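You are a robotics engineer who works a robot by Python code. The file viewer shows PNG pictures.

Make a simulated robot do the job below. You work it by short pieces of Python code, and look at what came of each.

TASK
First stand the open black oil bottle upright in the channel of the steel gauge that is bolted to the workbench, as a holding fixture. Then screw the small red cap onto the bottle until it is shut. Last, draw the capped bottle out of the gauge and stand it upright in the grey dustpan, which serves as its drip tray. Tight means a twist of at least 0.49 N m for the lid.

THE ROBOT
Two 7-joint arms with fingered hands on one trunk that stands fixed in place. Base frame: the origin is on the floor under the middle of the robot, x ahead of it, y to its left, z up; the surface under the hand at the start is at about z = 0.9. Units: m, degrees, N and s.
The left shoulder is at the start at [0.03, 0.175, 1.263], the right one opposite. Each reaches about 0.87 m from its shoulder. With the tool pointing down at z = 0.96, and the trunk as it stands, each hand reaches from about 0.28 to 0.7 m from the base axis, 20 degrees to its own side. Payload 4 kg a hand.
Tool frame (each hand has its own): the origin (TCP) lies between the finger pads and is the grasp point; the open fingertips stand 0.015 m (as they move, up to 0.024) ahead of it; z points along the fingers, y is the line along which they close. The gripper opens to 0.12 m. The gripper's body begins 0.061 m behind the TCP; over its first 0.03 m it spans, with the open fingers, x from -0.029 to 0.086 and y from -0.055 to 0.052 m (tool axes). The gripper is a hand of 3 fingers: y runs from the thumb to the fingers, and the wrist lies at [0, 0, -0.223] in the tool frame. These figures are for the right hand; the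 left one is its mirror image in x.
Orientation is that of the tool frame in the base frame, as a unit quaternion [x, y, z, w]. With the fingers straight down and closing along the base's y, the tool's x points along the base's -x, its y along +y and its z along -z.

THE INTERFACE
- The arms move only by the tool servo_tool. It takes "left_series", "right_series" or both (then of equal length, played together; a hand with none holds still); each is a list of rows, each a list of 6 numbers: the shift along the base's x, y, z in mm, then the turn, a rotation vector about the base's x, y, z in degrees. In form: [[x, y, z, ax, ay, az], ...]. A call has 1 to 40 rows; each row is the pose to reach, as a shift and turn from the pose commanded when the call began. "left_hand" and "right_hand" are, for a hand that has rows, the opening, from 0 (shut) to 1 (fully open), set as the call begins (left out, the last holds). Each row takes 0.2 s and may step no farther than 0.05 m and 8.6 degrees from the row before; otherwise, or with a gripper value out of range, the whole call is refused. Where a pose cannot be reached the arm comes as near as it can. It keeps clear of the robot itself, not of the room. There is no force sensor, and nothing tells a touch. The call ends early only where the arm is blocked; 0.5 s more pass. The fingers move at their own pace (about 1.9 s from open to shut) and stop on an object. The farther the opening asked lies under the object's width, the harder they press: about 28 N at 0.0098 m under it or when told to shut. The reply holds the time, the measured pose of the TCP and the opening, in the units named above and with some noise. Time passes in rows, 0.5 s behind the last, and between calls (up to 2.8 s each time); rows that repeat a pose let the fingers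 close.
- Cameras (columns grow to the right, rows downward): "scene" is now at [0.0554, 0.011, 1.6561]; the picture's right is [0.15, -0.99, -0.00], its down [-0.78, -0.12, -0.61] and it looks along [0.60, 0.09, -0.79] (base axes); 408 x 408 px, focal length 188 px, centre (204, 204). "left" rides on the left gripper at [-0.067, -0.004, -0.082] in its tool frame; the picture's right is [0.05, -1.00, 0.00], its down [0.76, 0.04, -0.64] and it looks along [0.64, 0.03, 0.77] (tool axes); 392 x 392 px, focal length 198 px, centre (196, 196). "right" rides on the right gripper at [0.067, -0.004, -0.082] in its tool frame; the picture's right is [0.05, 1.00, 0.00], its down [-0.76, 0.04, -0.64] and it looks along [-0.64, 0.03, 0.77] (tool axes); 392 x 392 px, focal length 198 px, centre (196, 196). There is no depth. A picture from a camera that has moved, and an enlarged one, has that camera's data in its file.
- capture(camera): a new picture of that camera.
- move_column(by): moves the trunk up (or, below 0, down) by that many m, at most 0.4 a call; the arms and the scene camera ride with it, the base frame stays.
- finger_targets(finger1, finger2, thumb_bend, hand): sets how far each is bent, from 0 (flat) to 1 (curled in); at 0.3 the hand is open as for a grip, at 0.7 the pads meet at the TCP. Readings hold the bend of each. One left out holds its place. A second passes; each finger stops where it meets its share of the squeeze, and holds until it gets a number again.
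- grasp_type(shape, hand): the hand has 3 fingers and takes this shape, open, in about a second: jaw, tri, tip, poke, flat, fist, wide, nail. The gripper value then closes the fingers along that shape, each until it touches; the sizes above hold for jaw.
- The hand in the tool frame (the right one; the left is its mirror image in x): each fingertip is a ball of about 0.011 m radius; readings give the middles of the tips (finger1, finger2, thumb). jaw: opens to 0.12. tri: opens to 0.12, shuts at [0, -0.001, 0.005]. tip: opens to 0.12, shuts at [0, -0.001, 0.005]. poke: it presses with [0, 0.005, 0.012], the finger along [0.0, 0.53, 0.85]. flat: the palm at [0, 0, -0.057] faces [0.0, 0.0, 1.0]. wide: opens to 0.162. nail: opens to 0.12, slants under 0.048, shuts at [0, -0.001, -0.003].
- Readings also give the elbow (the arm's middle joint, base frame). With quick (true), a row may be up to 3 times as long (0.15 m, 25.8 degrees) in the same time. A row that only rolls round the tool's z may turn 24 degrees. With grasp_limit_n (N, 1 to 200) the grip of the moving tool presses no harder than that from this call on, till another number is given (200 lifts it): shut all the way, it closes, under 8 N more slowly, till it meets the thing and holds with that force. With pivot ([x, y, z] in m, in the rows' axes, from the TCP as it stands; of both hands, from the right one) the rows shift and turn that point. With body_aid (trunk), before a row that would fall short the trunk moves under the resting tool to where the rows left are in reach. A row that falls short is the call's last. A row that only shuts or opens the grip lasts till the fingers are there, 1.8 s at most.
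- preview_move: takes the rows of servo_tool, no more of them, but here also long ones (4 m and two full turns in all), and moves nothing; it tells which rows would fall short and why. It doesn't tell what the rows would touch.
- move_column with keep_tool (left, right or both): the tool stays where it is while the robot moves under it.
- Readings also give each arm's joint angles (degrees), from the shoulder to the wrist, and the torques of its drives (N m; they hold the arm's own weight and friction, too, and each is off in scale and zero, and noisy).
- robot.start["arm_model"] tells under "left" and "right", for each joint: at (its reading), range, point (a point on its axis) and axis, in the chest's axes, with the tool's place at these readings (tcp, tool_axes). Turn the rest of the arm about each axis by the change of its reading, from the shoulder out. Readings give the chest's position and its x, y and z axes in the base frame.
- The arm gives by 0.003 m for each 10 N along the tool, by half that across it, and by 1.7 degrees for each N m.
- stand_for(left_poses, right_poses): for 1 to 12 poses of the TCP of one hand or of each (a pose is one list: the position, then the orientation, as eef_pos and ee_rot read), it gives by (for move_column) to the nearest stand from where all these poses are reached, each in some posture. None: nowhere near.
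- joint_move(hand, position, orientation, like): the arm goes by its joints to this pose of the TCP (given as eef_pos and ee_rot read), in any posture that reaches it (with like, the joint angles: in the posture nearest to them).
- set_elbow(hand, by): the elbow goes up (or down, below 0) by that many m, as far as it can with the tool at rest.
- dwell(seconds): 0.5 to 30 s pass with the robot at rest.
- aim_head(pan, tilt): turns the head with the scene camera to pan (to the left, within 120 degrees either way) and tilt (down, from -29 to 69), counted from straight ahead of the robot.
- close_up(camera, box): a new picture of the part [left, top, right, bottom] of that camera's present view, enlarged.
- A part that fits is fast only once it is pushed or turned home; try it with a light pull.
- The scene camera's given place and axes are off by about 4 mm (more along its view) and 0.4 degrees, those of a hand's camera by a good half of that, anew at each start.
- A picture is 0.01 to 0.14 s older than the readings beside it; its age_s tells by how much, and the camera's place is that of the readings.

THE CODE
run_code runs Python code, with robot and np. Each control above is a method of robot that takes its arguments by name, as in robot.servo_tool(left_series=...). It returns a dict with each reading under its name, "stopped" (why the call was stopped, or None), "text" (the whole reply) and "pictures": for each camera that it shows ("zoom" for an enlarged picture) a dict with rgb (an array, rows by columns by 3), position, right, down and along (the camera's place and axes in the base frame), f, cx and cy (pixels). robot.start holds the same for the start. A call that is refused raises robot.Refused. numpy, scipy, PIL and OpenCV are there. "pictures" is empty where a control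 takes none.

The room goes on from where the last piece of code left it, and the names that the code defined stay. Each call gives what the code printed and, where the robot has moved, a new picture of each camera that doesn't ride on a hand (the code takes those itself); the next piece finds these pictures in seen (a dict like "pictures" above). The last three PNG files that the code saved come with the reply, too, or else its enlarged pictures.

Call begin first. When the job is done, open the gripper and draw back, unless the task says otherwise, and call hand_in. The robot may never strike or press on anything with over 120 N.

Request:
begin()

```text
The code runs in /workdir/runs/start0.
clock: 0.0
left_eef_pos: [0.5064, 0.1001, 1.3485]
left_ee_rot: [0.001, 1.0, 0.001, 0.0]
left_finger_gap: 0.1198
left_shape: jaw
left_bend: [0.3, 0.3, 0.3]
left_fingertips: [[-0.0157, 0.0709, 0.0046], [0.0155, 0.0714, 0.0047], [0.0005, -0.0715, 0.0036]]
left_joint angles: [-24.4, 30.2, -6.9, 67.5, -15.5, 88.9, 109.4]
left_joint torques: [-5.2, -12.74, 0.97, -6.54, 0.08, 0.17, 0.04]
left_elbow: [0.2121, 0.1938, 1.5431]
right_eef_pos: [0.5238, -0.2444, 1.2778]
right_ee_rot: [0.0, 1.0, 0.0, -0.001]
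right_finger_gap: 0.1201
right_shape: jaw
right_bend: [0.3, 0.3, 0.3]
right_fingertips: [[0.0151, 0.0702, 0.0053], [-0.0154, 0.0703, 0.0046], [-0.0001, -0.0723, 0.0035]]
right_joint angles: [-1.6, 27.5, 0.3, 75.3, -20.6, 78.6, -83.8]
right_joint torques: [-4.41, -12.93, 2.03, -5.4, 0.09, -0.04, 0.06]
right_elbow: [0.2131, -0.263, 1.5278]
trunk travel left (down, up): [-0.325, 0.215]
chest position: [0.0004, -0.0002, 1.2632]
chest axes: [[1.0, 0.0, -0.0004], [0.0, 1.0, 0.0], [0.0004, 0.0, 1.0]]
head pan, tilt: [8.4, 52.4]
at 0 s; pictures: scene
```

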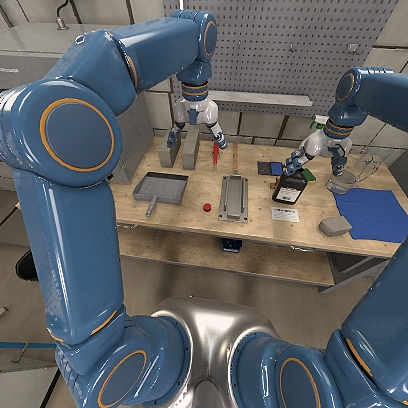

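```python
import numpy as np
from PIL import Image
print(robot.start.keys())
print(robot.start['arm_model'])
p=robot.start['pictures']['scene']
print({k:v for k,v in p.items() if k!='rgb'})
z=robot.close_up(camera='scene',box=[120,130,260,270])
Image.fromarray(z['pictures']['zoom']['rgb']).save('a.png')
print({k:v for k,v in z['pictures']['zoom'].items() if k!='rgb'}, z['pictures']['zoom']['rgb'].shape)
z=robot.close_up(camera='scene',box=[220,130,360,270])
Image.fromarray(z['pictures']['zoom']['rgb']).save('b.png')
l=robot.capture(camera='left');r=robot.capture(camera='right')
Image.fromarray(np.hstack([l['pictures']['left']['rgb'],r['pictures']['right']['rgb']])).save('c.png')
print(l['text'])
```

```text
dict_keys(['stopped', 'text', 'clock', 'left_eef_pos', 'left_ee_rot', 'left_finger_gap', 'left_shape', 'left_bend', 'left_fingertips', 'left_joint angles', 'left_joint torques', 'left_elbow', 'right_eef_pos', 'right_ee_rot', 'right_finger_gap', 'right_shape', 'right_bend', 'right_fingertips', 'right_joint angles', 'right_joint torques', 'right_elbow', 'trunk travel left (down, up)', 'chest position', 'chest axes', 'head pan, tilt', 'pictures', 'arm_model'])
{'left': {'at': [-24.4, 30.23, -6.91, 67.53, -15.54, 88.93, 109.41], 'range': [[-129.0, 129.0], [-84.0, 118.0], [-147.0, 147.0], [2.0, 147.0], [-164.0, 164.0], [-115.0, 115.0], [-172.0, 172.0]], 'point': [[0.0295, 0.1201, -0.1501], [0.0295, 0.175, 0.0002], [0.0752, 0.1851, 0.0884], [0.2118, 0.1941, 0.2803], [0.3084, 0.1704, 0.3131], [0.5054, 0.101, 0.3093], [0.5054, 0.101, 0.2393]], 'axis': [[-0.0004, 0.3429, 0.9394], [0.4132, 0.8555, -0.3121], [-0.4581, -0.1009, -0.8832], [0.3155, 0.9104, -0.2677], [-0.943, 0.3322, 0.0183], [0.3323, 0.9432, 0.0001], [-0.0004, 0.0, 1.0]], 'slides': [False, False, False, False, False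, False, False], 'tcp': [0.5054, 0.101, 0.0867], 'tool_axes': [[-1.0, 0.0, -0.0004], [0.0, 1.0, 0.0], [0.0004, 0.0, -1.0]]}, 'right': {'at': [-1.64, 27.5, 0.26, 75.33, -20.58, 78.61, -83.77], 'range': [[-129.0, 129.0], [-84.0, 118.0], [-147.0, 147.0], [2.0, 147.0], [-164.0, 164.0], [-115.0, 115.0], [-172.0, 172.0]], 'point': [[0.0295, -0.1201, -0.1501], [0.0295, -0.175, 0.0002], [0.0755, -0.2041, 0.0839], [0.2149, -0.2654, 0.2638], [0.3187, -0.2668, 0.2775], [0.5223, -0.2446, 0.2363], [0.5223, -0.2446, 0.1663]], 'axis': [[0.0004, 0.3429, -0.9394], [-0.0287, 0.939, 0.3428], [0.4613, -0.2917, 0.8379], [-0.0327, 0.9382, 0.3446], [0.9746, 0.1064, -0.1971], [-0.1085, 0.9941, 0.0], [0.0004, 0.0, -1.0]], 'slides': [False, False, False, False, False, False, False], 'tcp': [0.5224, -0.2446, 0.0137], 'tool_axes': [[-1.0, 0.0001, -0.0004], [0.0001, 1.0, 0.0], [0.0004, 0.0, -1.0]]}}
{'position': array([0.0554, 0.011 , 1.6561]), 'right': array([ 1.458e-01, -9.893e-01, -1.000e-04]), 'down': array([-0.7843, -0.1156, -0.6096]), 'along': array([ 0.6031,  0.0889, -0.7927]), 'f': 187.5, 'cx': 204.0, 'cy': 204.0, 'age_s': 0.026}
{'position': array([0.0554, 0.011 , 1.6561]), 'right': array([ 1.458e-01, -9.893e-01, -1.000e-04]), 'down': array([-0.7843, -0.1156, -0.6096]), 'along': array([ 0.6031,  0.0889, -0.7927]), 'f': 546.5, 'cx': 244.8, 'cy': 215.7, 'age_s': 0.026} (408, 408, 3)
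taken
at 0 s; pictures: a.png, b.png, c.png
```

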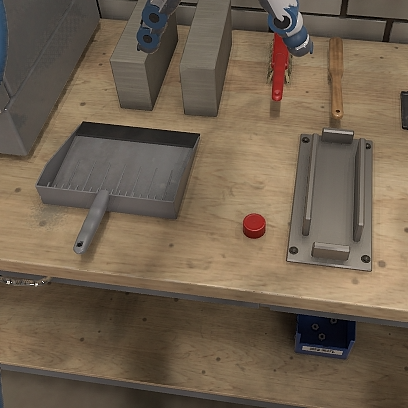

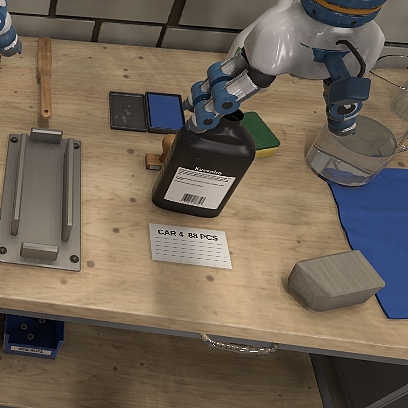

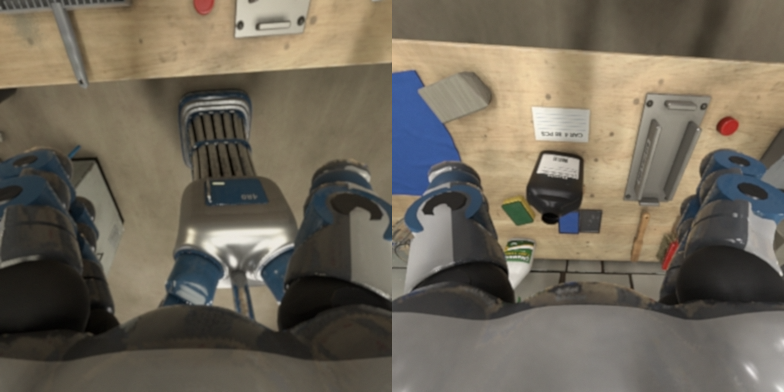

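```python
from scipy.spatial.transform import Rotation as Rot
import cv2
def ray(p,u,v):
    d=np.array(p['along'])+(u-p['cx'])/p['f']*np.array(p['right'])+(v-p['cy'])/p['f']*np.array(p['down'])
    return np.array(p['position']),d/np.linalg.norm(d)
def onz(p,u,v,z):
    o,d=ray(p,u,v);return o+d*(z-o[2])/d[2]
def proj(p,X):
    X=np.array(X)-p['position'];zz=X@p['along']
    return np.array([p['cx']+p['f']*(X@p['right'])/zz,p['cy']+p['f']*(X@p['down'])/zz])
def tri(*obs):
    A=np.zeros((3,3));b=np.zeros(3)
    R=[ray(*o) for o in obs]
    for o,d in R:
        M=np.eye(3)-np.outer(d,d);A+=M;b+=M@o
    X=np.linalg.solve(A,b)
    return X,[float(np.linalg.norm(np.cross(X-o,d))) for o,d in R]
def zoom(cam,box):
    return robot.close_up(camera=cam,box=[float(b) for b in box])['pictures']['zoom']
def up(p,k=2):
    q=dict(p);q['rgb']=cv2.resize(p['rgb'],None,fx=k,fy=k,interpolation=cv2.INTER_CUBIC)
    q['f']=p['f']*k;q['cx']=p['cx']*k;q['cy']=p['cy']*k
    return q
def save(p,n):
    Image.fromarray(p['rgb'] if isinstance(p,dict) else p).save(n)
def cap(c): return robot.capture(camera=c)['pictures'][c]
S1=up(zoom('scene',[195,165,265,235]));save(S1,'a.png')
S2=up(zoom('scene',[255,145,325,215]));save(S2,'b.png')
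R1=up(zoom('right',[120,70,360,310]));save(R1,'c.png')
```

```text
at 0 s; pictures: a.png, b.png, c.png
```

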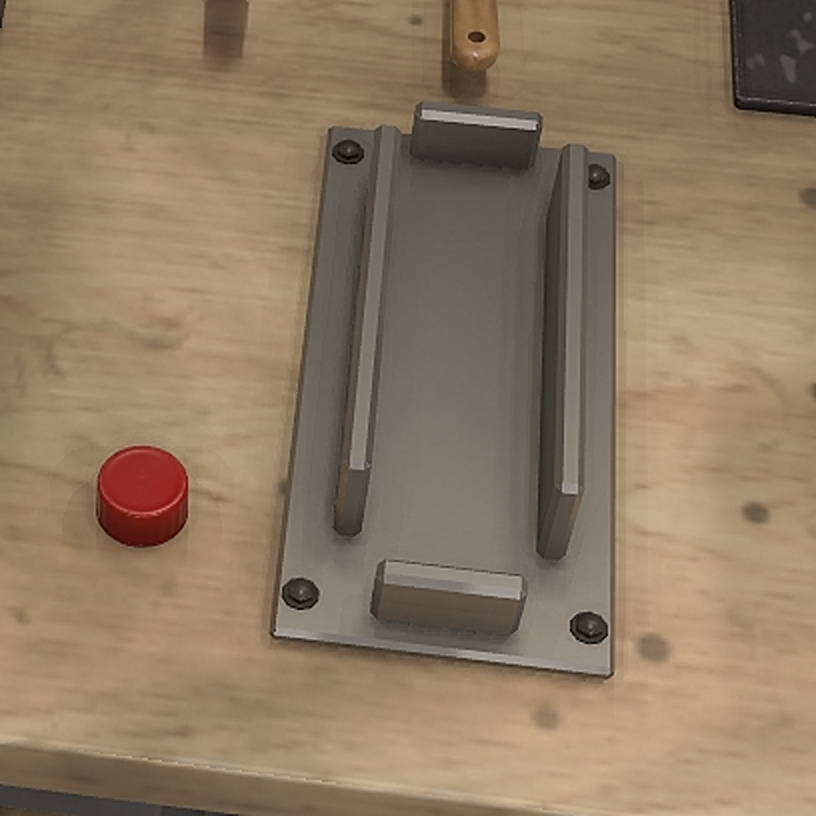

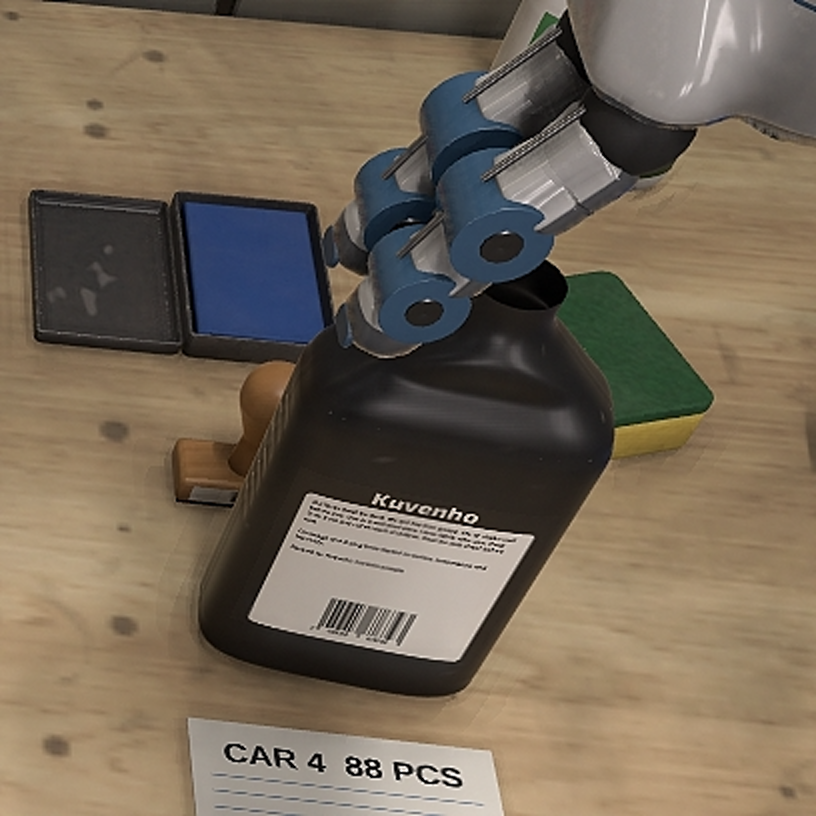

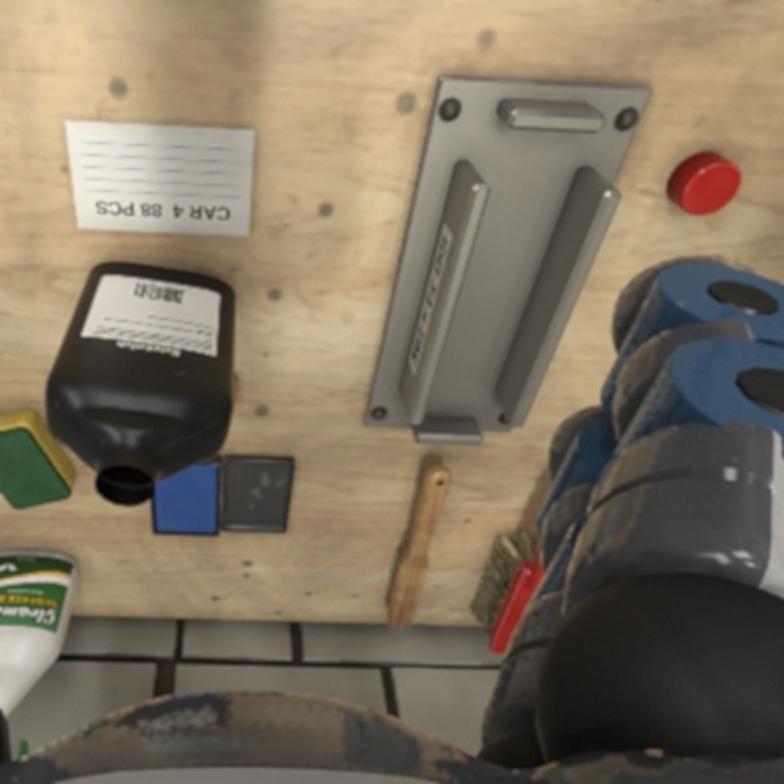

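```python
for n,a,b in [('boltNL',(300,592),(626,118)),('boltNR',(589,626),(450,108)),('boltFR',(597,176),(379,413)),('boltFL',(347,150),(504,419)),
 ('plateNR',(612,677),(440,76)),('plateNL',(272,636),(651,87)),('plateFR',(615,155),(364,425)),
 ('railR near top',(570,488),(479,186)),('railL near top',(357,467),(612,194)),('railR far top',(574,147),(416,425)),('railL far top',(386,128),(517,427)),
 ('cap top',(142,478),(708,187))]:
    X,e=tri((S1,*a),(R1,*b));print(n,X.round(4),np.round(e,4))
for n,a,b in [('mouth',(526,283),(125,485)),('label bl',(247,620),(219,284)),('label br',(459,662),(102,274)),('label tl',(306,492),(216,356)),('label tr',(535,534),(81,337)),('card FL',(188,718),(249,236)),('card FR',(492,751),(78,229))]:
    X,e=tri((S2,*a),(R1,*b));print(n,X.round(4),np.round(e,4))
```

```text
boltNL [0.5673 0.0063 0.909 ] [0.0023 0.0023]
boltNR [ 0.5673 -0.1111  0.9098] [0.0026 0.0026]
boltFR [ 0.8184 -0.1114  0.9182] [0.0026 0.0026]
boltFL [0.827  0.0068 0.9095] [0.0022 0.0022]
plateNR [ 0.5497 -0.1211  0.9027] [0.0037 0.0037]
plateNL [0.5484 0.0161 0.9043] [0.0034 0.0034]
plateFR [ 0.8377 -0.1206  0.9137] [0.002 0.002]
railR near top [ 0.6    -0.0955  0.957 ] [0.0022 0.0022]
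railL near top [ 0.5999 -0.0103  0.9562] [0.003 0.003]
railR far top [ 0.7912 -0.0935  0.9627] [0.0037 0.0037]
railL far top [ 0.792  -0.0093  0.9604] [0.0028 0.0028]
cap top [0.6065 0.0768 0.9198] [0.0009 0.0009]
mouth [ 0.6981 -0.297   1.129 ] [0.003 0.003]
label bl [ 0.6882 -0.2555  0.9404] [0.0006 0.0006]
label br [ 0.6873 -0.3431  0.932 ] [0.0034 0.0034]
label tl [ 0.6966 -0.2559  1.0146] [0.0032 0.0032]
label tr [ 0.6888 -0.3428  1.012 ] [0.0035 0.0035]
card FL [ 0.6637 -0.2371  0.9046] [0.004 0.004]
card FR [ 0.6692 -0.3661  0.8976] [0.0041 0.0041]
at 0 s; pictures: none, as the robot has not moved
```

```python
ST=dict(robot.start)
def pose(h,s=None):
    s=s or ST
    return np.array(s[h+'_eef_pos']),Rot.from_quat(s[h+'_ee_rot'])
CMD={h:pose(h) for h in('left','right')}
def upd(r):
    global ST
    ST={**ST,**{k:v for k,v in r.items() if k!='pictures'}}
    return r
def show(h):
    p,R=pose(h);cp,cR=CMD[h]
    print(h,'pos',p.round(4),'err mm',((p-cp)*1000).round(1),'rot err',np.degrees((R*cR.inv()).as_rotvec()).round(2),'gap',ST[h+'_finger_gap'],'\n   q',ST[h+'_joint angles'],'tau',ST[h+'_joint torques'],'elbow',ST[h+'_elbow'],'stopped',ST.get('stopped'))
def rows_to(h,p1,R1,step=0.03,astep=6,n=None,start=None):
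    p0,R0=start or CMD[h]
    rv=(R1*R0.inv()).as_rotvec()
    if n is None: n=int(max(1,np.ceil(np.linalg.norm(p1-p0)/step),np.ceil(np.degrees(np.linalg.norm(rv))/astep)))
    return [(p0+(p1-p0)*t,Rot.from_rotvec(rv*t)*R0) for t in np.linspace(0,1,n+1)[1:]]
def rel(h,poses):
    p0,R0=CMD[h]
    return [[float(x) for x in list((p-p0)*1000)+list(np.degrees((R*R0.inv()).as_rotvec()))] for p,R in poses]
def play(h,poses,hand=None,**kw):
    r=None
    for i in range(0,len(poses),40):
        ch=poses[i:i+40]
        a={h+'_series':rel(h,ch)}
        if hand is not None and i==0: a[h+'_hand']=float(hand)
        r=upd(robot.servo_tool(**a,**kw))
        if r['stopped']:
            print('STOPPED',r['stopped']);print(r['text']);CMD[h]=pose(h);return r
        CMD[h]=ch[-1]
    return r
def go(h,p=None,R=None,hand=None,step=0.03,astep=6,n=None,quiet=False,**kw):
    p=CMD[h][0] if p is None else np.array(p,float);R=CMD[h][1] if R is None else R
    r=play(h,rows_to(h,p,R,step,astep,n),hand,**kw)
    if not quiet: show(h)
    return r
def prev(h,poses):
    r=robot.preview_move(**{h+'_series':rel(h,poses)});print(r['text']);return r
def mkR(z,y):
    z=np.array(z,float);z/=np.linalg.norm(z);y=np.array(y,float);y-=z*(y@z);y/=np.linalg.norm(y)
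    return Rot.from_matrix(np.column_stack([np.cross(y,z),y,z]))
def Rz(a): return Rot.from_euler('z',a,degrees=True)
DOWN=mkR([0,0,-1],[0,1,0])
S3=up(zoom('scene',[280,100,408,228]));save(S3,'a.png')
S4=up(zoom('scene',[110,135,210,235]));save(S4,'b.png')
for n,a in [('pan FL top',(0,0))]: pass
```

```text
at 0 s; pictures: a.png, b.png
```

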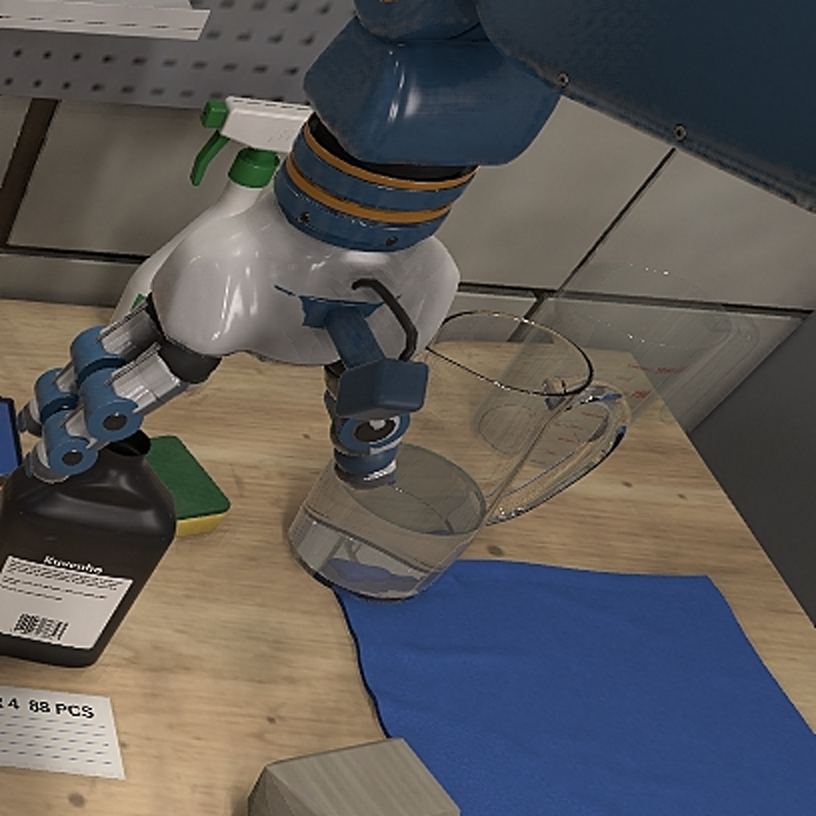

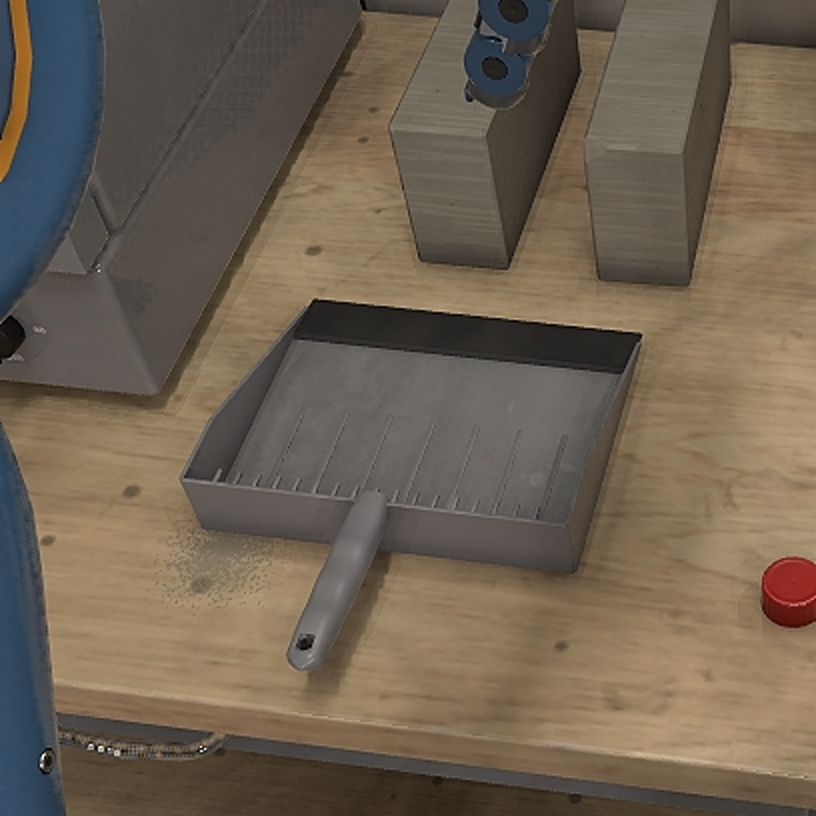

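```python
for n,a in [('jug bottom near',(380,601)),('jug bottom left',(292,540)),('sponge',(215,535)),('block',(250,812))]: print(n,onz(S3,*a,0.9).round(3))
for z in (1.05,1.1,1.13): print(z,onz(S3,428,345,z).round(3),onz(S3,592,375,z).round(3))
for n,a in [('pan FL',(314,301)),('pan FR',(641,335)),('pan NR',(574,573)),('pan NL',(203,528)),('blockL',(420,262)),('blockL',(508,268)),('blockR',(598,280)),('blockR',(692,284)),('box',(160,396)),('box',(360,20))]: print(n,onz(S4,*a,0.9).round(3))
go('right',[0.66,-0.26,1.33])
R2=up(cap('right'));save(R2,'a.png')
```

```text
jug bottom near [ 0.8   -0.605  0.9  ]
jug bottom left [ 0.862 -0.55   0.9  ]
sponge [ 0.858 -0.485  0.9  ]
block [ 0.573 -0.453  0.9  ]
1.05 [ 0.943 -0.6    1.05 ] [ 0.922 -0.715  1.05 ]
1.1 [ 0.869 -0.549  1.1  ] [ 0.85  -0.655  1.1  ]
1.13 [ 0.825 -0.519  1.13 ] [ 0.807 -0.619  1.13 ]
pan FL [0.818 0.452 0.9  ]
pan FR [0.818 0.213 0.9  ]
pan NR [0.605 0.213 0.9  ]
pan NL [0.606 0.454 0.9  ]
blockL [0.869 0.389 0.9  ]
blockL [0.872 0.323 0.9  ]
blockR [0.869 0.255 0.9  ]
blockR [0.875 0.187 0.9  ]
box [0.712 0.525 0.9  ]
box [1.161 0.527 0.9  ]
right pos [ 0.61   -0.2537  1.3088] err mm [-50.    6.3 -21.2] rot err [0. 0. 0.] gap 0.1201 
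   q [-1.0, 57.5, 5.2, 14.7, -25.6, 107.6, -94.1] tau [-6.28, -17.49, 0.22, -4.16, 0.09, -0.14, 0.07] elbow [0.3294, -0.2194, 1.4031] stopped None
at 1 s; pictures: scene, a.png
```

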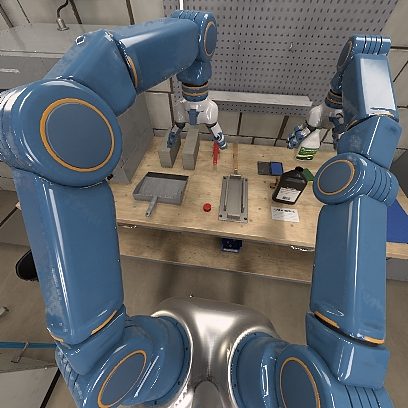

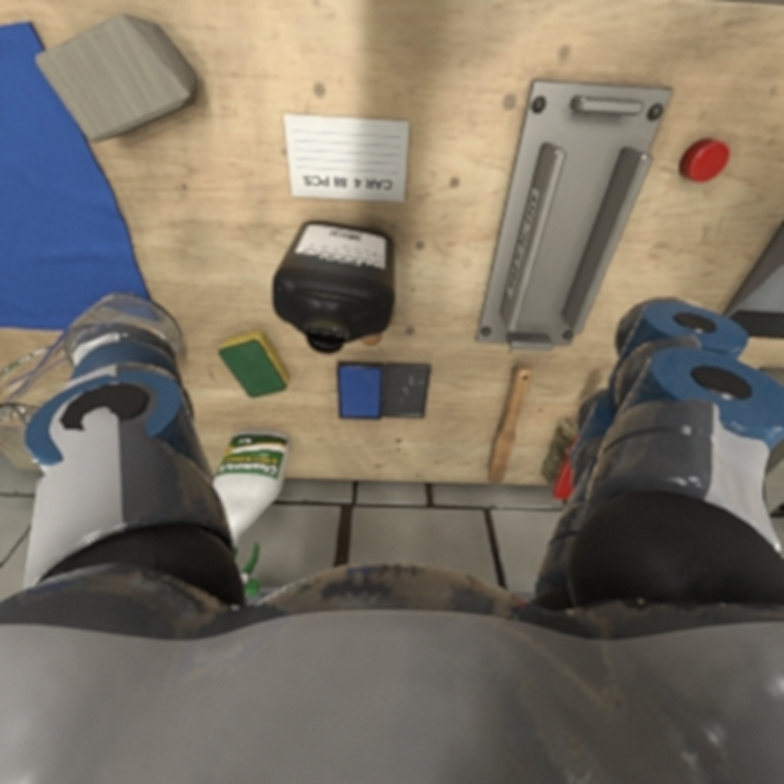

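```python
CMD['right']=pose('right')
print(ST['chest position'],ST['trunk travel left (down, up)'])
S5=up(zoom('scene',[258,148,326,216]));save(S5,'a.png')
R3=up(zoom('right',[120,95,220,195]));save(R3,'b.png')
print({k:v for k,v in R3.items() if k!='rgb'})
print({k:v for k,v in S5.items() if k!='rgb'})
```

```text
[0.0003, 0.0001, 1.2631] [-0.325, 0.215]
{'position': array([ 0.5439, -0.2559,  1.3893]), 'right': array([-5.310e-02,  9.986e-01,  9.000e-04]), 'down': array([0.7643, 0.0401, 0.6436]), 'along': array([ 0.6427,  0.0349, -0.7654]), 'f': 1555.8, 'cx': 595.8, 'cy': 791.8, 'age_s': 0.02}
{'position': array([0.0544, 0.0109, 1.6565]), 'right': array([ 1.459e-01, -9.893e-01, -1.000e-04]), 'down': array([-0.7839, -0.1155, -0.61  ]), 'along': array([ 0.6035,  0.0891, -0.7924]), 'f': 2250.4, 'cx': -648.0, 'cy': 672.0, 'age_s': 0.043}
at 1 s; pictures: a.png, b.png
```

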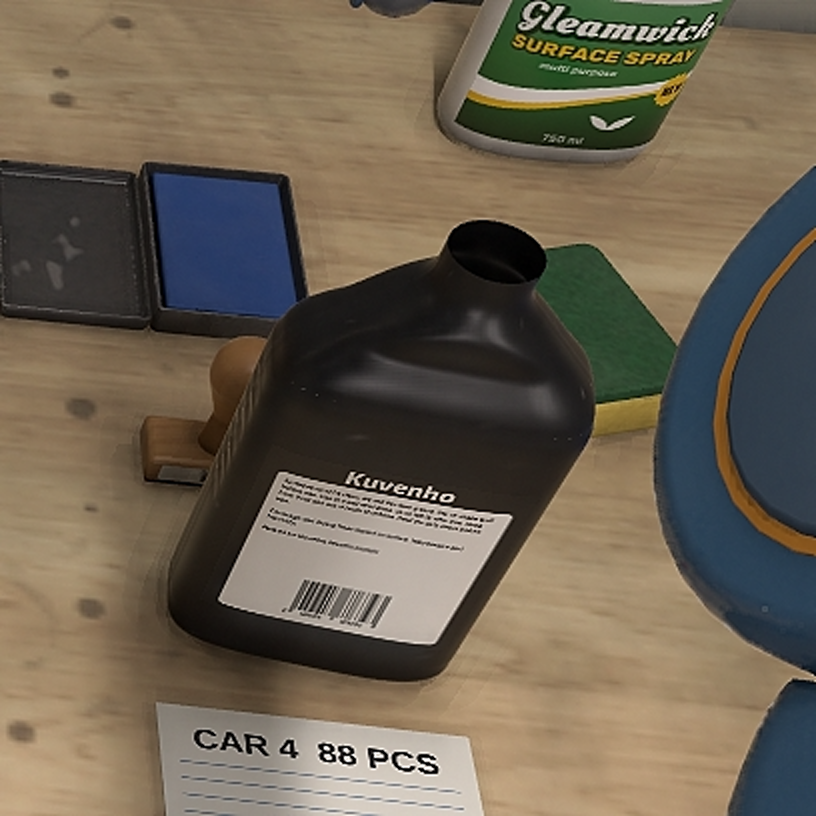

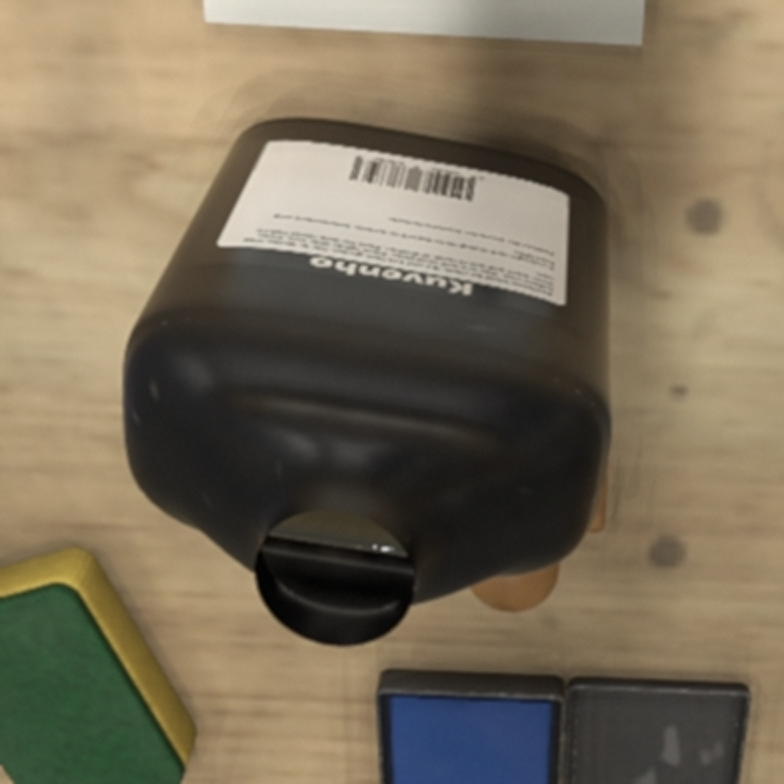

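```python
for n,a,b in [('mouth',(496,252),(335,577)),('label bl',(219,600),(569,196)),('label br',(435,645),(268,141)),('label tl',(276,471),(566,305)),('label tr',(513,514),(217,245)),('card FL',(156,702),(642,45)),('card FR',(470,737),(206,21)),('pad NL',(150,331),(563,678))]:
    X,e=tri((S5,*a),(R3,*b));print(n,X.round(4),np.round(e,4))
print(tri((S5,496,252),(R3,335,577),(R1,125,485)))
for n,a,b in [('mouth',(125,485),(335,577)),('label bl',(219,284),(569,196)),('label br',(102,274),(268,141)),('label tl',(216,356),(566,305)),('label tr',(81,337),(217,245)),('card FL',(249,236),(642,45)),('card FR',(78,229),(206,21))]:
    X,e=tri((R1,*a),(R3,*b));print(n,X.round(4),np.round(e,4))
for z in (1.11,1.12,1.13):
    print(z,onz(R3,256,570,z).round(4),onz(R3,414,584,z).round(4),onz(R3,330,645,z).round(4),onz(R3,338,509,z).round(4))
for z in (1.05,1.07):
    print(z,[onz(R3,*a,z).round(4) for a in [(125,400),(610,450),(370,380),(200,525),(560,570)]])
print([onz(R3,*a,0.905).round(4) for a in [(290,119),(420,133),(560,163)]])
print([onz(S5,*a,0.902).round(4) for a in [(200,640),(300,668),(420,681),(170,600)]])
```

```text
mouth [ 0.7203 -0.3031  1.11  ] [0.0028 0.0028]
label bl [ 0.7011 -0.2577  0.9295] [0.0036 0.0036]
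label br [ 0.692  -0.3451  0.9256] [0.0034 0.0034]
label tl [ 0.7017 -0.2569  1.0076] [0.0029 0.0029]
label tr [ 0.6915 -0.3443  1.0072] [0.0031 0.0031]
card FL [ 0.667  -0.238   0.8993] [0.0034 0.0034]
card FR [ 0.6681 -0.3659  0.8974] [0.0037 0.0037]
pad NL [ 0.8951 -0.2515  0.8996] [0.0034 0.0034]
(array([ 0.71862339, -0.30157989,  1.11258889]), [0.0037086840456306376, 0.002117534180738684, 0.00172708558636773])
mouth [ 0.7223 -0.3008  1.1102] [0.0002 0.0002]
label bl [ 0.7177 -0.2554  0.8878] [0.0007 0.0007]
label br [ 0.6942 -0.3424  0.9238] [0. 0.]
label tl [ 0.7018 -0.2545  1.012 ] [0.0001 0.0001]
label tr [ 0.6903 -0.34    1.0141] [0. 0.]
card FL [ 0.6684 -0.2349  0.9017] [0.0005 0.0005]
card FR [ 0.667  -0.3603  0.9078] [0. 0.]
1.11 [ 0.7216 -0.3174  1.11  ] [ 0.7233 -0.2845  1.11  ] [ 0.7398 -0.3031  1.11  ] [ 0.7061 -0.2995  1.11  ]
1.12 [ 0.7152 -0.3152  1.12  ] [ 0.7168 -0.2835  1.12  ] [ 0.7328 -0.3014  1.12  ] [ 0.7003 -0.298   1.12  ]
1.13 [ 0.7088 -0.313   1.13  ] [ 0.7104 -0.2824  1.13  ] [ 0.7258 -0.2997  1.13  ] [ 0.6945 -0.2964  1.13  ]
1.05 [array([ 0.7144, -0.3573,  1.05  ]), array([ 0.7214, -0.2427,  1.05  ]), array([ 0.7064, -0.2996,  1.05  ]), array([ 0.7473, -0.3434,  1.05  ]), array([ 0.7557, -0.2534,  1.05  ])]
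1.07 [array([ 0.7044, -0.3514,  1.07  ]), array([ 0.7109, -0.2435,  1.07  ]), array([ 0.6968, -0.2971,  1.07  ]), array([ 0.7353, -0.3383,  1.07  ]), array([ 0.7432, -0.2536,  1.07  ])]
[array([ 0.6936, -0.3388,  0.905 ]), array([ 0.6956, -0.3002,  0.905 ]), array([ 0.7021, -0.2579,  0.905 ])]
[array([ 0.699 , -0.2606,  0.902 ]), array([ 0.6897, -0.3013,  0.902 ]), array([ 0.69  , -0.3506,  0.902 ]), array([ 0.7198, -0.2495,  0.902 ])]
at 1 s; pictures: none, as the robot has not moved
```

```python
AM=robot.start['arm_model']
def fk(h,q,allp=False):
    m=AM[h];R=np.eye(3);t=np.zeros(3);pts=[]
    for i in range(7):
        a=np.array(m['axis'][i]);a/=np.linalg.norm(a);c=np.array(m['point'][i])
        pts.append((R@c+t,R@a))
        Ri=Rot.from_rotvec(a*np.radians(q[i]-m['at'][i])).as_matrix()
        t=R@(c-Ri@c)+t;R=R@Ri
    p=R@np.array(m['tcp'])+t;Rt=R@np.array(m['tool_axes']).T
    return (p,Rt,pts) if allp else (p,Rt)
p,Rt=fk('right',ST['right_joint angles']);print(p+ST['chest position'],ST['right_eef_pos'])
for e in (2,8,14.7,20,25,30,40,50):
    q=list(AM['right']['at']);q[3]=e
    p,Rt,pts=fk('right',q,True);print(e,np.linalg.norm(pts[5][0]-pts[1][0]))
for n,a,b in [('near stop top L',(384,563),(600,123)),('near stop top R',(522,577),(515,121))]:
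    X,e=tri((S1,*a),(R1,*b));print(n,X.round(4),np.round(e,4))
for x in (0.645,0.655,0.665):
    print(x,robot.stand_for(right_poses=[[x,-0.052,1.115]+list(DOWN.as_quat()),[x,-0.052,1.15]+list(DOWN.as_quat())])['text'])
G1=up(zoom('right',[230,30,380,180]));save(G1,'a.png')
```

```text
[ 0.61074574 -0.25339696  1.30700197] [0.61, -0.2537, 1.3088]
2 0.6411489213228689
8 0.6434576340326786
14.7 0.6439545110154048
20 0.6427907861254301
25 0.6404345535845521
30 0.636861154855002
40 0.6260925150799
50 0.6105672390324671
near stop top L [ 0.5639 -0.0257  0.9404] [0.0016 0.0016]
near stop top R [ 0.5645 -0.0795  0.9423] [0.0024 0.0024]
0.645 by: None
0.655 by: None
0.665 by: None
at 1 s; pictures: scene, a.png
```

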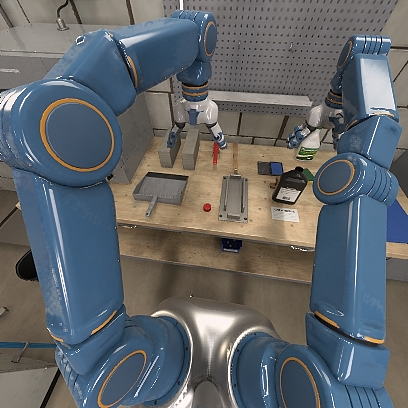

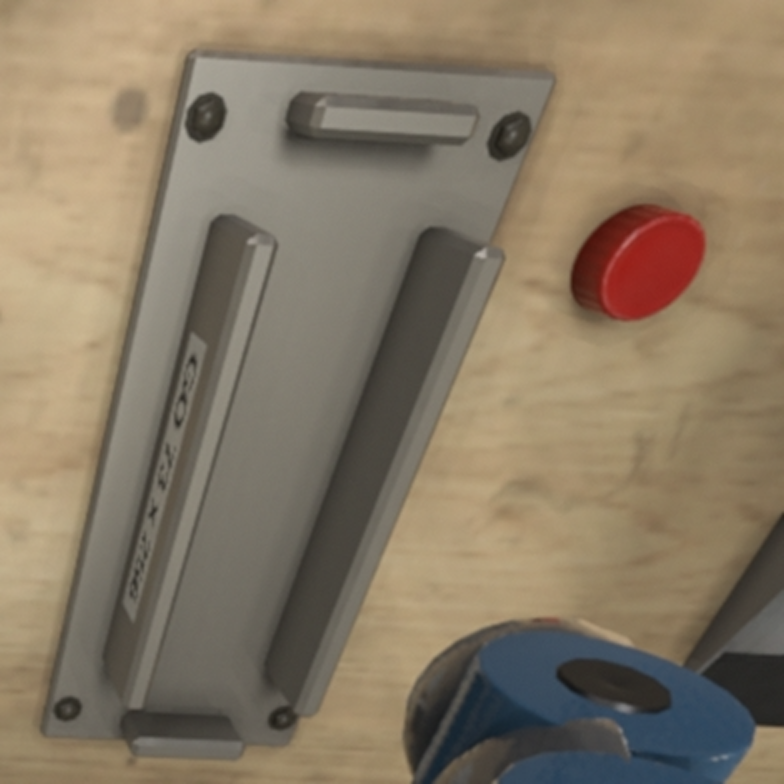

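```python
for x in (0.60,0.615,0.625,0.635,0.645):
    print(x,robot.stand_for(right_poses=[[x,-0.052,1.115]+list(DOWN.as_quat())])['text'], '| left',robot.stand_for(left_poses=[[x,-0.052,1.115]+list(DOWN.as_quat())])['text'])
for x in (0.625,0.635,0.645,0.655):
    prev('right',[(np.array([0.58,-0.1,1.2]),DOWN),(np.array([x,-0.052,1.115]),DOWN)])
def sideR(head,pitch,h='right'):
    z=np.array([np.cos(np.radians(pitch)),0,-np.sin(np.radians(pitch))])
    return Rz(head)*mkR(z,[0,-1,0] if h=='right' else [0,1,0])
for pitch in (0,15,30,45):
  for x in (0.635,0.645,0.655):
    P=[[0.722,-0.301,1.025]+list(sideR(-6.5,pitch).as_quat()),[x,-0.052,1.03]+list(sideR(90,pitch).as_quat()),[x,-0.052,1.11]+list(sideR(90,pitch).as_quat())]
    print(pitch,x,robot.stand_for(right_poses=P)['text'],robot.stand_for(right_poses=P[1:])['text'])
```

```text
0.6 by: 0.0 | left by: None
0.615 by: 0.0 | left by: None
0.625 by: 0.1 | left by: None
0.635 by: None | left by: None
0.645 by: None | left by: None
every row is in reach
right fingertips at the last pose, as now bent (base frame): [[0.61, 0.018, 1.112], [0.64, 0.018, 1.112], [0.625, -0.124, 1.114]]
every row is in reach
right fingertips at the last pose, as now bent (base frame): [[0.62, 0.018, 1.112], [0.65, 0.018, 1.112], [0.635, -0.124, 1.114]]
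every row is in reach
right fingertips at the last pose, as now bent (base frame): [[0.63, 0.018, 1.112], [0.66, 0.018, 1.112], [0.645, -0.124, 1.114]]
every row is in reach
right fingertips at the last pose, as now bent (base frame): [[0.64, 0.018, 1.112], [0.67, 0.018, 1.112], [0.655, -0.124, 1.114]]
0 0.635 by: None by: None
0 0.645 by: None by: None
0 0.655 by: None by: None
15 0.635 by: None by: None
15 0.645 by: None by: None
15 0.655 by: None by: None
30 0.635 by: -0.1 by: -0.1
30 0.645 by: None by: None
30 0.655 by: None by: None
45 0.635 by: 0.0 by: 0.0
45 0.645 by: None by: None
45 0.655 by: None by: None
at 1 s; pictures: scene
```

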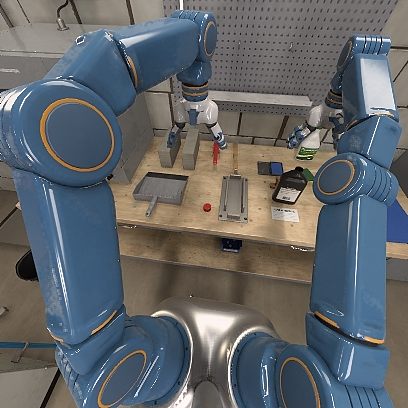

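```python
go('right',[0.52,-0.29,1.27],DOWN)
P=rows_to('right',CMD['right'][0],Rz(-90)*DOWN,n=1)
r=prev('right',[(CMD['right'][0],Rz(-a)*DOWN) for a in (60,120,180)])
r=prev('right',[(CMD['right'][0],Rz(a)*DOWN) for a in (60,120,180)])
for a in (-10,10):
    print(a, fk('right',np.array(ST['right_joint angles'])+[0,0,0,0,0,0,a])[1][:,1])
```

```text
right pos [ 0.5185 -0.2903  1.2726] err mm [-1.5 -0.3  2.6] rot err [0. 0. 0.] gap 0.1201 
   q [3.2, 26.5, -0.1, 74.6, -20.4, 78.3, -89.2] tau [-4.64, -12.56, 1.93, -5.6, 0.17, 0.04, 0.01] elbow [0.2091, -0.2808, 1.5243] stopped None
every row is in reach
right fingertips at the last pose, as now bent (base frame): [[0.535, -0.36, 1.267], [0.505, -0.36, 1.267], [0.52, -0.218, 1.269]]
right hand would fall short: row 2, 3 (row 2: joint 6, 7 at its end (1 is at the shoulder); short by 0.001 m and 8.0 degrees; another posture of the arm reaches the last pose; with body_aid the robot looks for a place from which the rows are in reach)
right fingertips at the last pose, as now bent (base frame): [[0.535, -0.36, 1.267], [0.505, -0.36, 1.267], [0.52, -0.218, 1.269]]
-10 [-1.72751894e-01  9.84965248e-01 -5.02991318e-04]
10 [1.74542686e-01 9.84649453e-01 5.62174800e-04]
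at 3 s; pictures: scene
```

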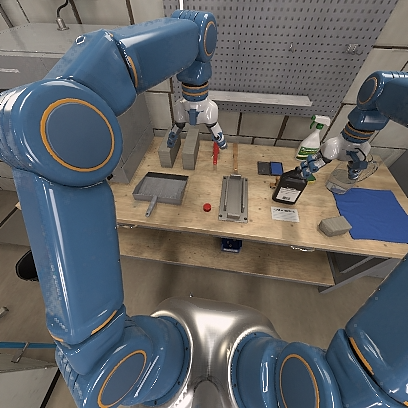

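```python
p=CMD['right'][0]
play('right',[(p,Rz(-a)*DOWN) for a in np.arange(15,181,15)]);show('right')
PITCH=20
RG=sideR(-6.5,PITCH)
go('right',[0.56,-0.285,1.24],RG)
r=upd(robot.move_column(by=-0.1));print(r['text'])
for h in CMD: CMD[h]=(CMD[h][0]+[0,0,-0.1],CMD[h][1])
show('right');show('left')
upd(robot.grasp_type(shape='wide',hand='right'))
print(ST['right_fingertips'],ST['right_finger_gap'])
R4=up(cap('right'));save(R4,'a.png')
```

```text
right pos [ 0.5217 -0.2915  1.2708] err mm [ 1.7 -1.5  0.8] rot err [ 0.11  0.11 -0.  ] gap 0.1201 
   q [-17.4, 30.0, -33.0, 74.1, -3.8, 76.2, 79.5] tau [-4.37, -10.85, -0.13, -6.05, 0.17, 0.04, 0.08] elbow [0.2196, -0.2312, 1.5353] stopped None
right pos [ 0.5585 -0.2853  1.2419] err mm [-1.5 -0.3  1.9] rot err [-0.1   0.08 -0.15] gap 0.1201 
   q [-40.7, 26.6, -60.3, 129.7, -14.6, -40.5, 101.5] tau [-3.38, -5.97, -0.84, -4.56, 0.23, -1.16, 0.01] elbow [0.1768, -0.1956, 1.5627] stopped None
clock: 10.5
left_eef_pos: [0.508, 0.1002, 1.2486]
left_ee_rot: [0.001, 1.0, 0.001, 0.0]
left_finger_gap: 0.1198
left_shape: jaw
left_bend: [0.3, 0.3, 0.3]
left_fingertips: [[-0.0157, 0.0709, 0.0046], [0.0155, 0.0714, 0.0047], [0.0005, -0.0715, 0.0036]]
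left_joint angles: [-24.5, 30.2, -7.0, 67.5, -15.5, 89.0, 109.4]
left_joint torques: [-4.55, -12.52, 0.96, -6.38, 0.0, 0.07, 0.07]
left_elbow: [0.2107, 0.1921, 1.4419]
right_eef_pos: [0.5607, -0.285, 1.1423]
right_ee_rot: [0.818, -0.047, 0.572, 0.034]
right_finger_gap: 0.1201
right_shape: jaw
right_bend: [0.3, 0.3, 0.3]
right_fingertips: [[0.0151, 0.0702, 0.0053], [-0.0154, 0.0703, 0.0046], [-0.0001, -0.0723, 0.0035]]
right_joint angles: [-40.8, 26.6, -60.4, 129.7, -14.5, -40.3, 101.5]
right_joint torques: [-3.13, -5.63, -0.82, -4.49, 0.2, -1.32, 0.06]
right_elbow: [0.1754, -0.1961, 1.4664]
trunk travel left (down, up): [-0.225, 0.315]
chest position: [0.0005, 0.0009, 1.1629]
chest axes: [[1.0, 0.0001, -0.0003], [-0.0001, 1.0, 0.0], [0.0003, 0.0, 1.0]]
head pan, tilt: [8.4, 52.4]
right pos [ 0.5607 -0.285   1.1423] err mm [0.7 0.  2.3] rot err [-0.1   0.08 -0.15] gap 0.1201 
   q [-40.8, 26.6, -60.4, 129.7, -14.5, -40.3, 101.5] tau [-3.13, -5.63, -0.82, -4.49, 0.2, -1.32, 0.06] elbow [0.1754, -0.1961, 1.4664] stopped None
left pos [0.508  0.1002 1.2486] err mm [1.6 0.1 0.1] rot err [0. 0. 0.] gap 0.1198 
   q [-24.5, 30.2, -7.0, 67.5, -15.5, 89.0, 109.4] tau [-4.55, -12.52, 0.96, -6.38, 0.0, 0.07, 0.07] elbow [0.2107, 0.1921, 1.4419] stopped None
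[[0.0149, 0.0888, -0.0082], [-0.0149, 0.0892, -0.0074], [0.0, -0.0879, -0.009]] 0.1597
at 11 s; pictures: scene, a.png
```

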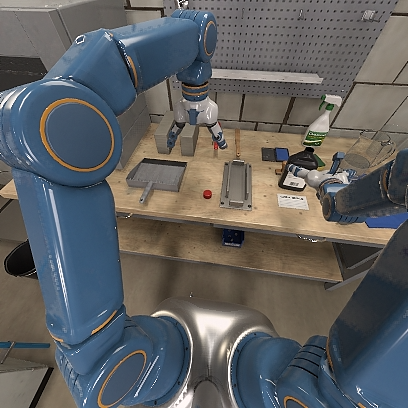

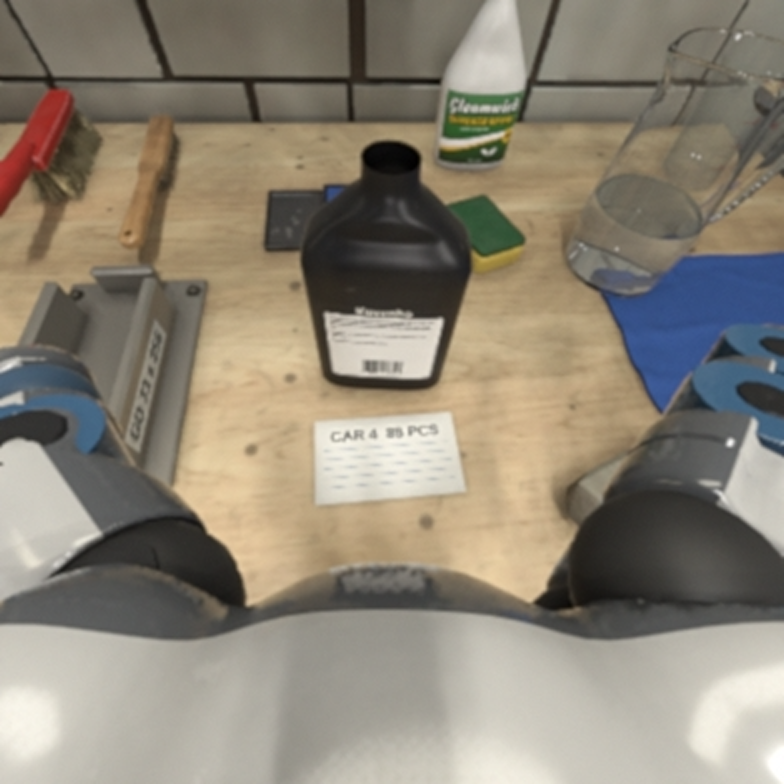

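```python
R5=up(zoom('right',[125,60,265,200]));save(R5,'a.png')
print(tri((R4,391,157),(R3,335,577),(R1,125,485)))
B0=np.array([0.722,-0.301])
pg=np.array([0.725,-0.3013,1.022])
path=[(np.array([0.62,-0.289,1.04]),RG),(pg,RG),(pg+[0,0,0.085],RG),(np.array([0.66,-0.2,1.107]),sideR(40,PITCH)),(np.array([0.645,-0.052,1.107]),sideR(90,PITCH)),(np.array([0.645,-0.052,1.028]),sideR(90,PITCH)),(np.array([0.645,-0.14,1.06]),sideR(90,PITCH))]
prev('right',path)
```

```text
(array([ 0.72435718, -0.301554  ,  1.107511  ]), [0.000567238124691721, 0.0003181020434258402, 0.0006802735422851863])
every row is in reach
right fingertips at the last pose, as now bent (base frame): [[0.734, -0.142, 1.079], [0.734, -0.152, 1.051], [0.557, -0.148, 1.065]]
at 11 s; pictures: scene, a.png
```

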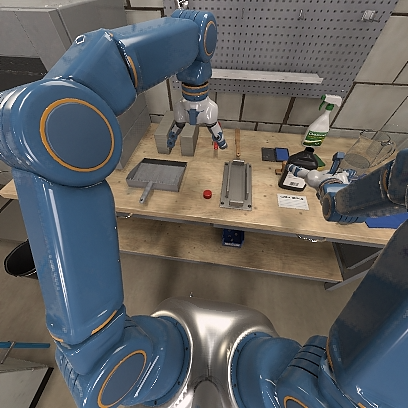

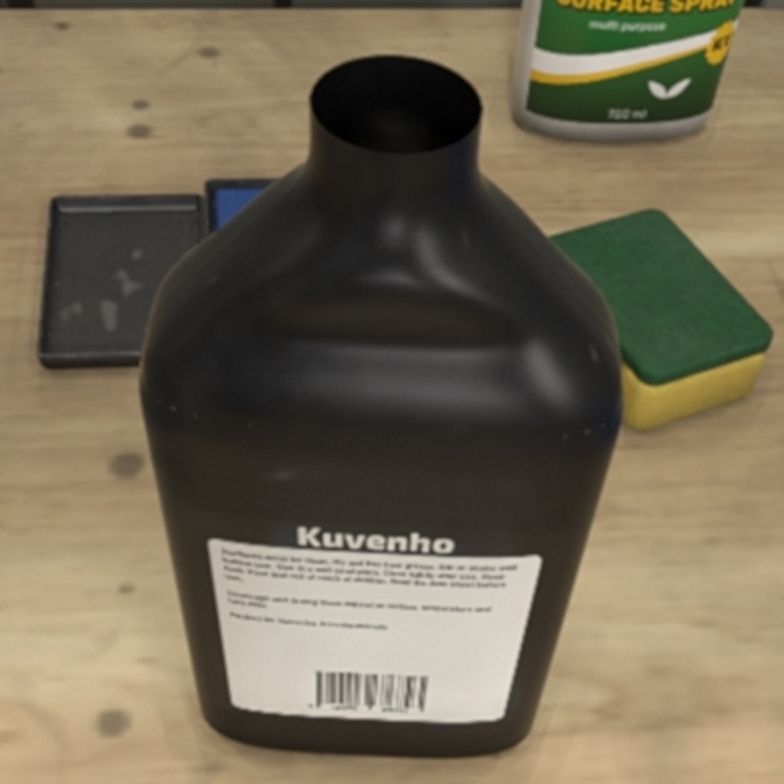

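```python
for n,a,b in [('mouth',(396,104),(335,577)),('label bl',(232,708),(569,196)),('label br',(504,719),(268,141)),('label tl',(208,540),(566,305)),('label tr',(542,556),(217,245)),('padNL',(42,365),(745,688))]:
    X,e=tri((R5,*a),(R3,*b));print(n,X.round(4),np.round(e,4))
def onplane(p,u,v,X0,n):
    o,d=ray(p,u,v);n=np.array(n);return o+d*((np.array(X0)-o)@n)/(d@n)
nb=Rz(-6.5).apply([1,0,0]);C=[0.7243,-0.3015,1.0]
for a in [(311,104),(482,108),(306,165),(479,172),(140,380),(623,400),(203,700),(535,715),(170,268),(585,280)]: print(a,onplane(R5,*a,C,nb).round(4))
print(onz(R5,370,755,0.9))
go('right',[0.625,-0.290,1.045],RG)
R6=up(cap('right'));save(R6,'a.png')
```

```text
mouth [ 0.7242 -0.3019  1.1072] [0.0004 0.0004]
label bl [ 0.7068 -0.2552  0.9198] [0.0004 0.0004]
label br [ 0.6942 -0.3433  0.9236] [0.0009 0.0009]
label tl [ 0.7049 -0.2552  1.0049] [0.0006 0.0006]
label tr [ 0.6931 -0.3423  1.0067] [0.0006 0.0006]
padNL [ 0.9031 -0.1777  0.8945] [0.0001 0.0001]
(311, 104) [ 0.7261 -0.2858  1.1063]
(482, 108) [ 0.7223 -0.319   1.1075]
(306, 165) [ 0.7262 -0.2846  1.0938]
(479, 172) [ 0.7222 -0.3199  1.0944]
(140, 380) [ 0.731  -0.2424  1.0355]
(623, 400) [ 0.7173 -0.3628  1.0368]
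(203, 700) [ 0.7309 -0.2433  0.8888]
(535, 715) [ 0.7172 -0.3642  0.8873]
(170, 268) [ 0.7297 -0.2538  1.0679]
(585, 280) [ 0.7192 -0.3465  1.0705]
[ 0.69717744 -0.3009697   0.9       ]
right pos [ 0.6257 -0.2904  1.0447] err mm [ 0.7 -0.4 -0.3] rot err [-0.1   0.08 -0.15] gap 0.1615 
   q [-23.8, 48.1, -48.9, 116.3, -12.4, -49.4, 110.2] tau [-5.13, -12.33, -2.66, -3.66, 0.35, -1.1, 0.02] elbow [0.2824, -0.1665, 1.383] stopped None
at 13 s; pictures: scene, a.png
```

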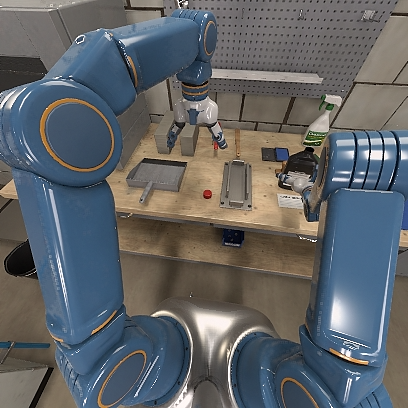

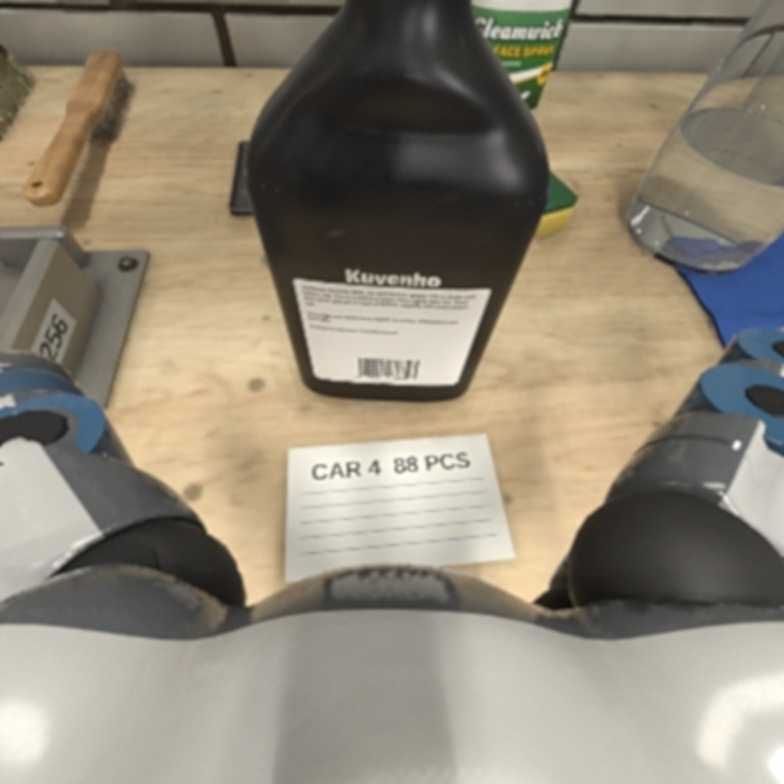

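```python
PITCH=17;HB=-7.5
RG=sideR(HB,PITCH)
pg=np.array([0.7235,-0.3022,1.013])
d=Rz(HB).apply([1,0,0])
go('right',pg-0.08*d+[0,0,0.005],RG,step=0.02)
go('right',pg,RG,step=0.012)
R7=up(cap('right'));save(R7,'a.png')
save(up(zoom('scene',[255,130,355,230])),'b.png')
```

```text
right pos [ 0.6448 -0.2897  1.0173] err mm [ 0.6  2.1 -0.7] rot err [0.13 0.19 0.02] gap 0.1615 
   q [-20.8, 55.4, -47.1, 111.7, -7.7, -54.3, 110.8] tau [-5.05, -13.3, -2.56, -3.41, 0.37, -1.27, 0.11] elbow [0.3096, -0.1593, 1.3494] stopped None
right pos [ 0.7233 -0.3012  1.0136] err mm [-0.2  1.   0.6] rot err [0.13 0.19 0.02] gap 0.1615 
   q [-14.8, 61.5, -44.3, 91.4, -9.2, -42.1, 114.0] tau [-6.28, -16.08, -3.36, -4.48, 0.4, -1.25, 0.01] elbow [0.3333, -0.1711, 1.3109] stopped None
at 16 s; pictures: scene, a.png, b.png
```

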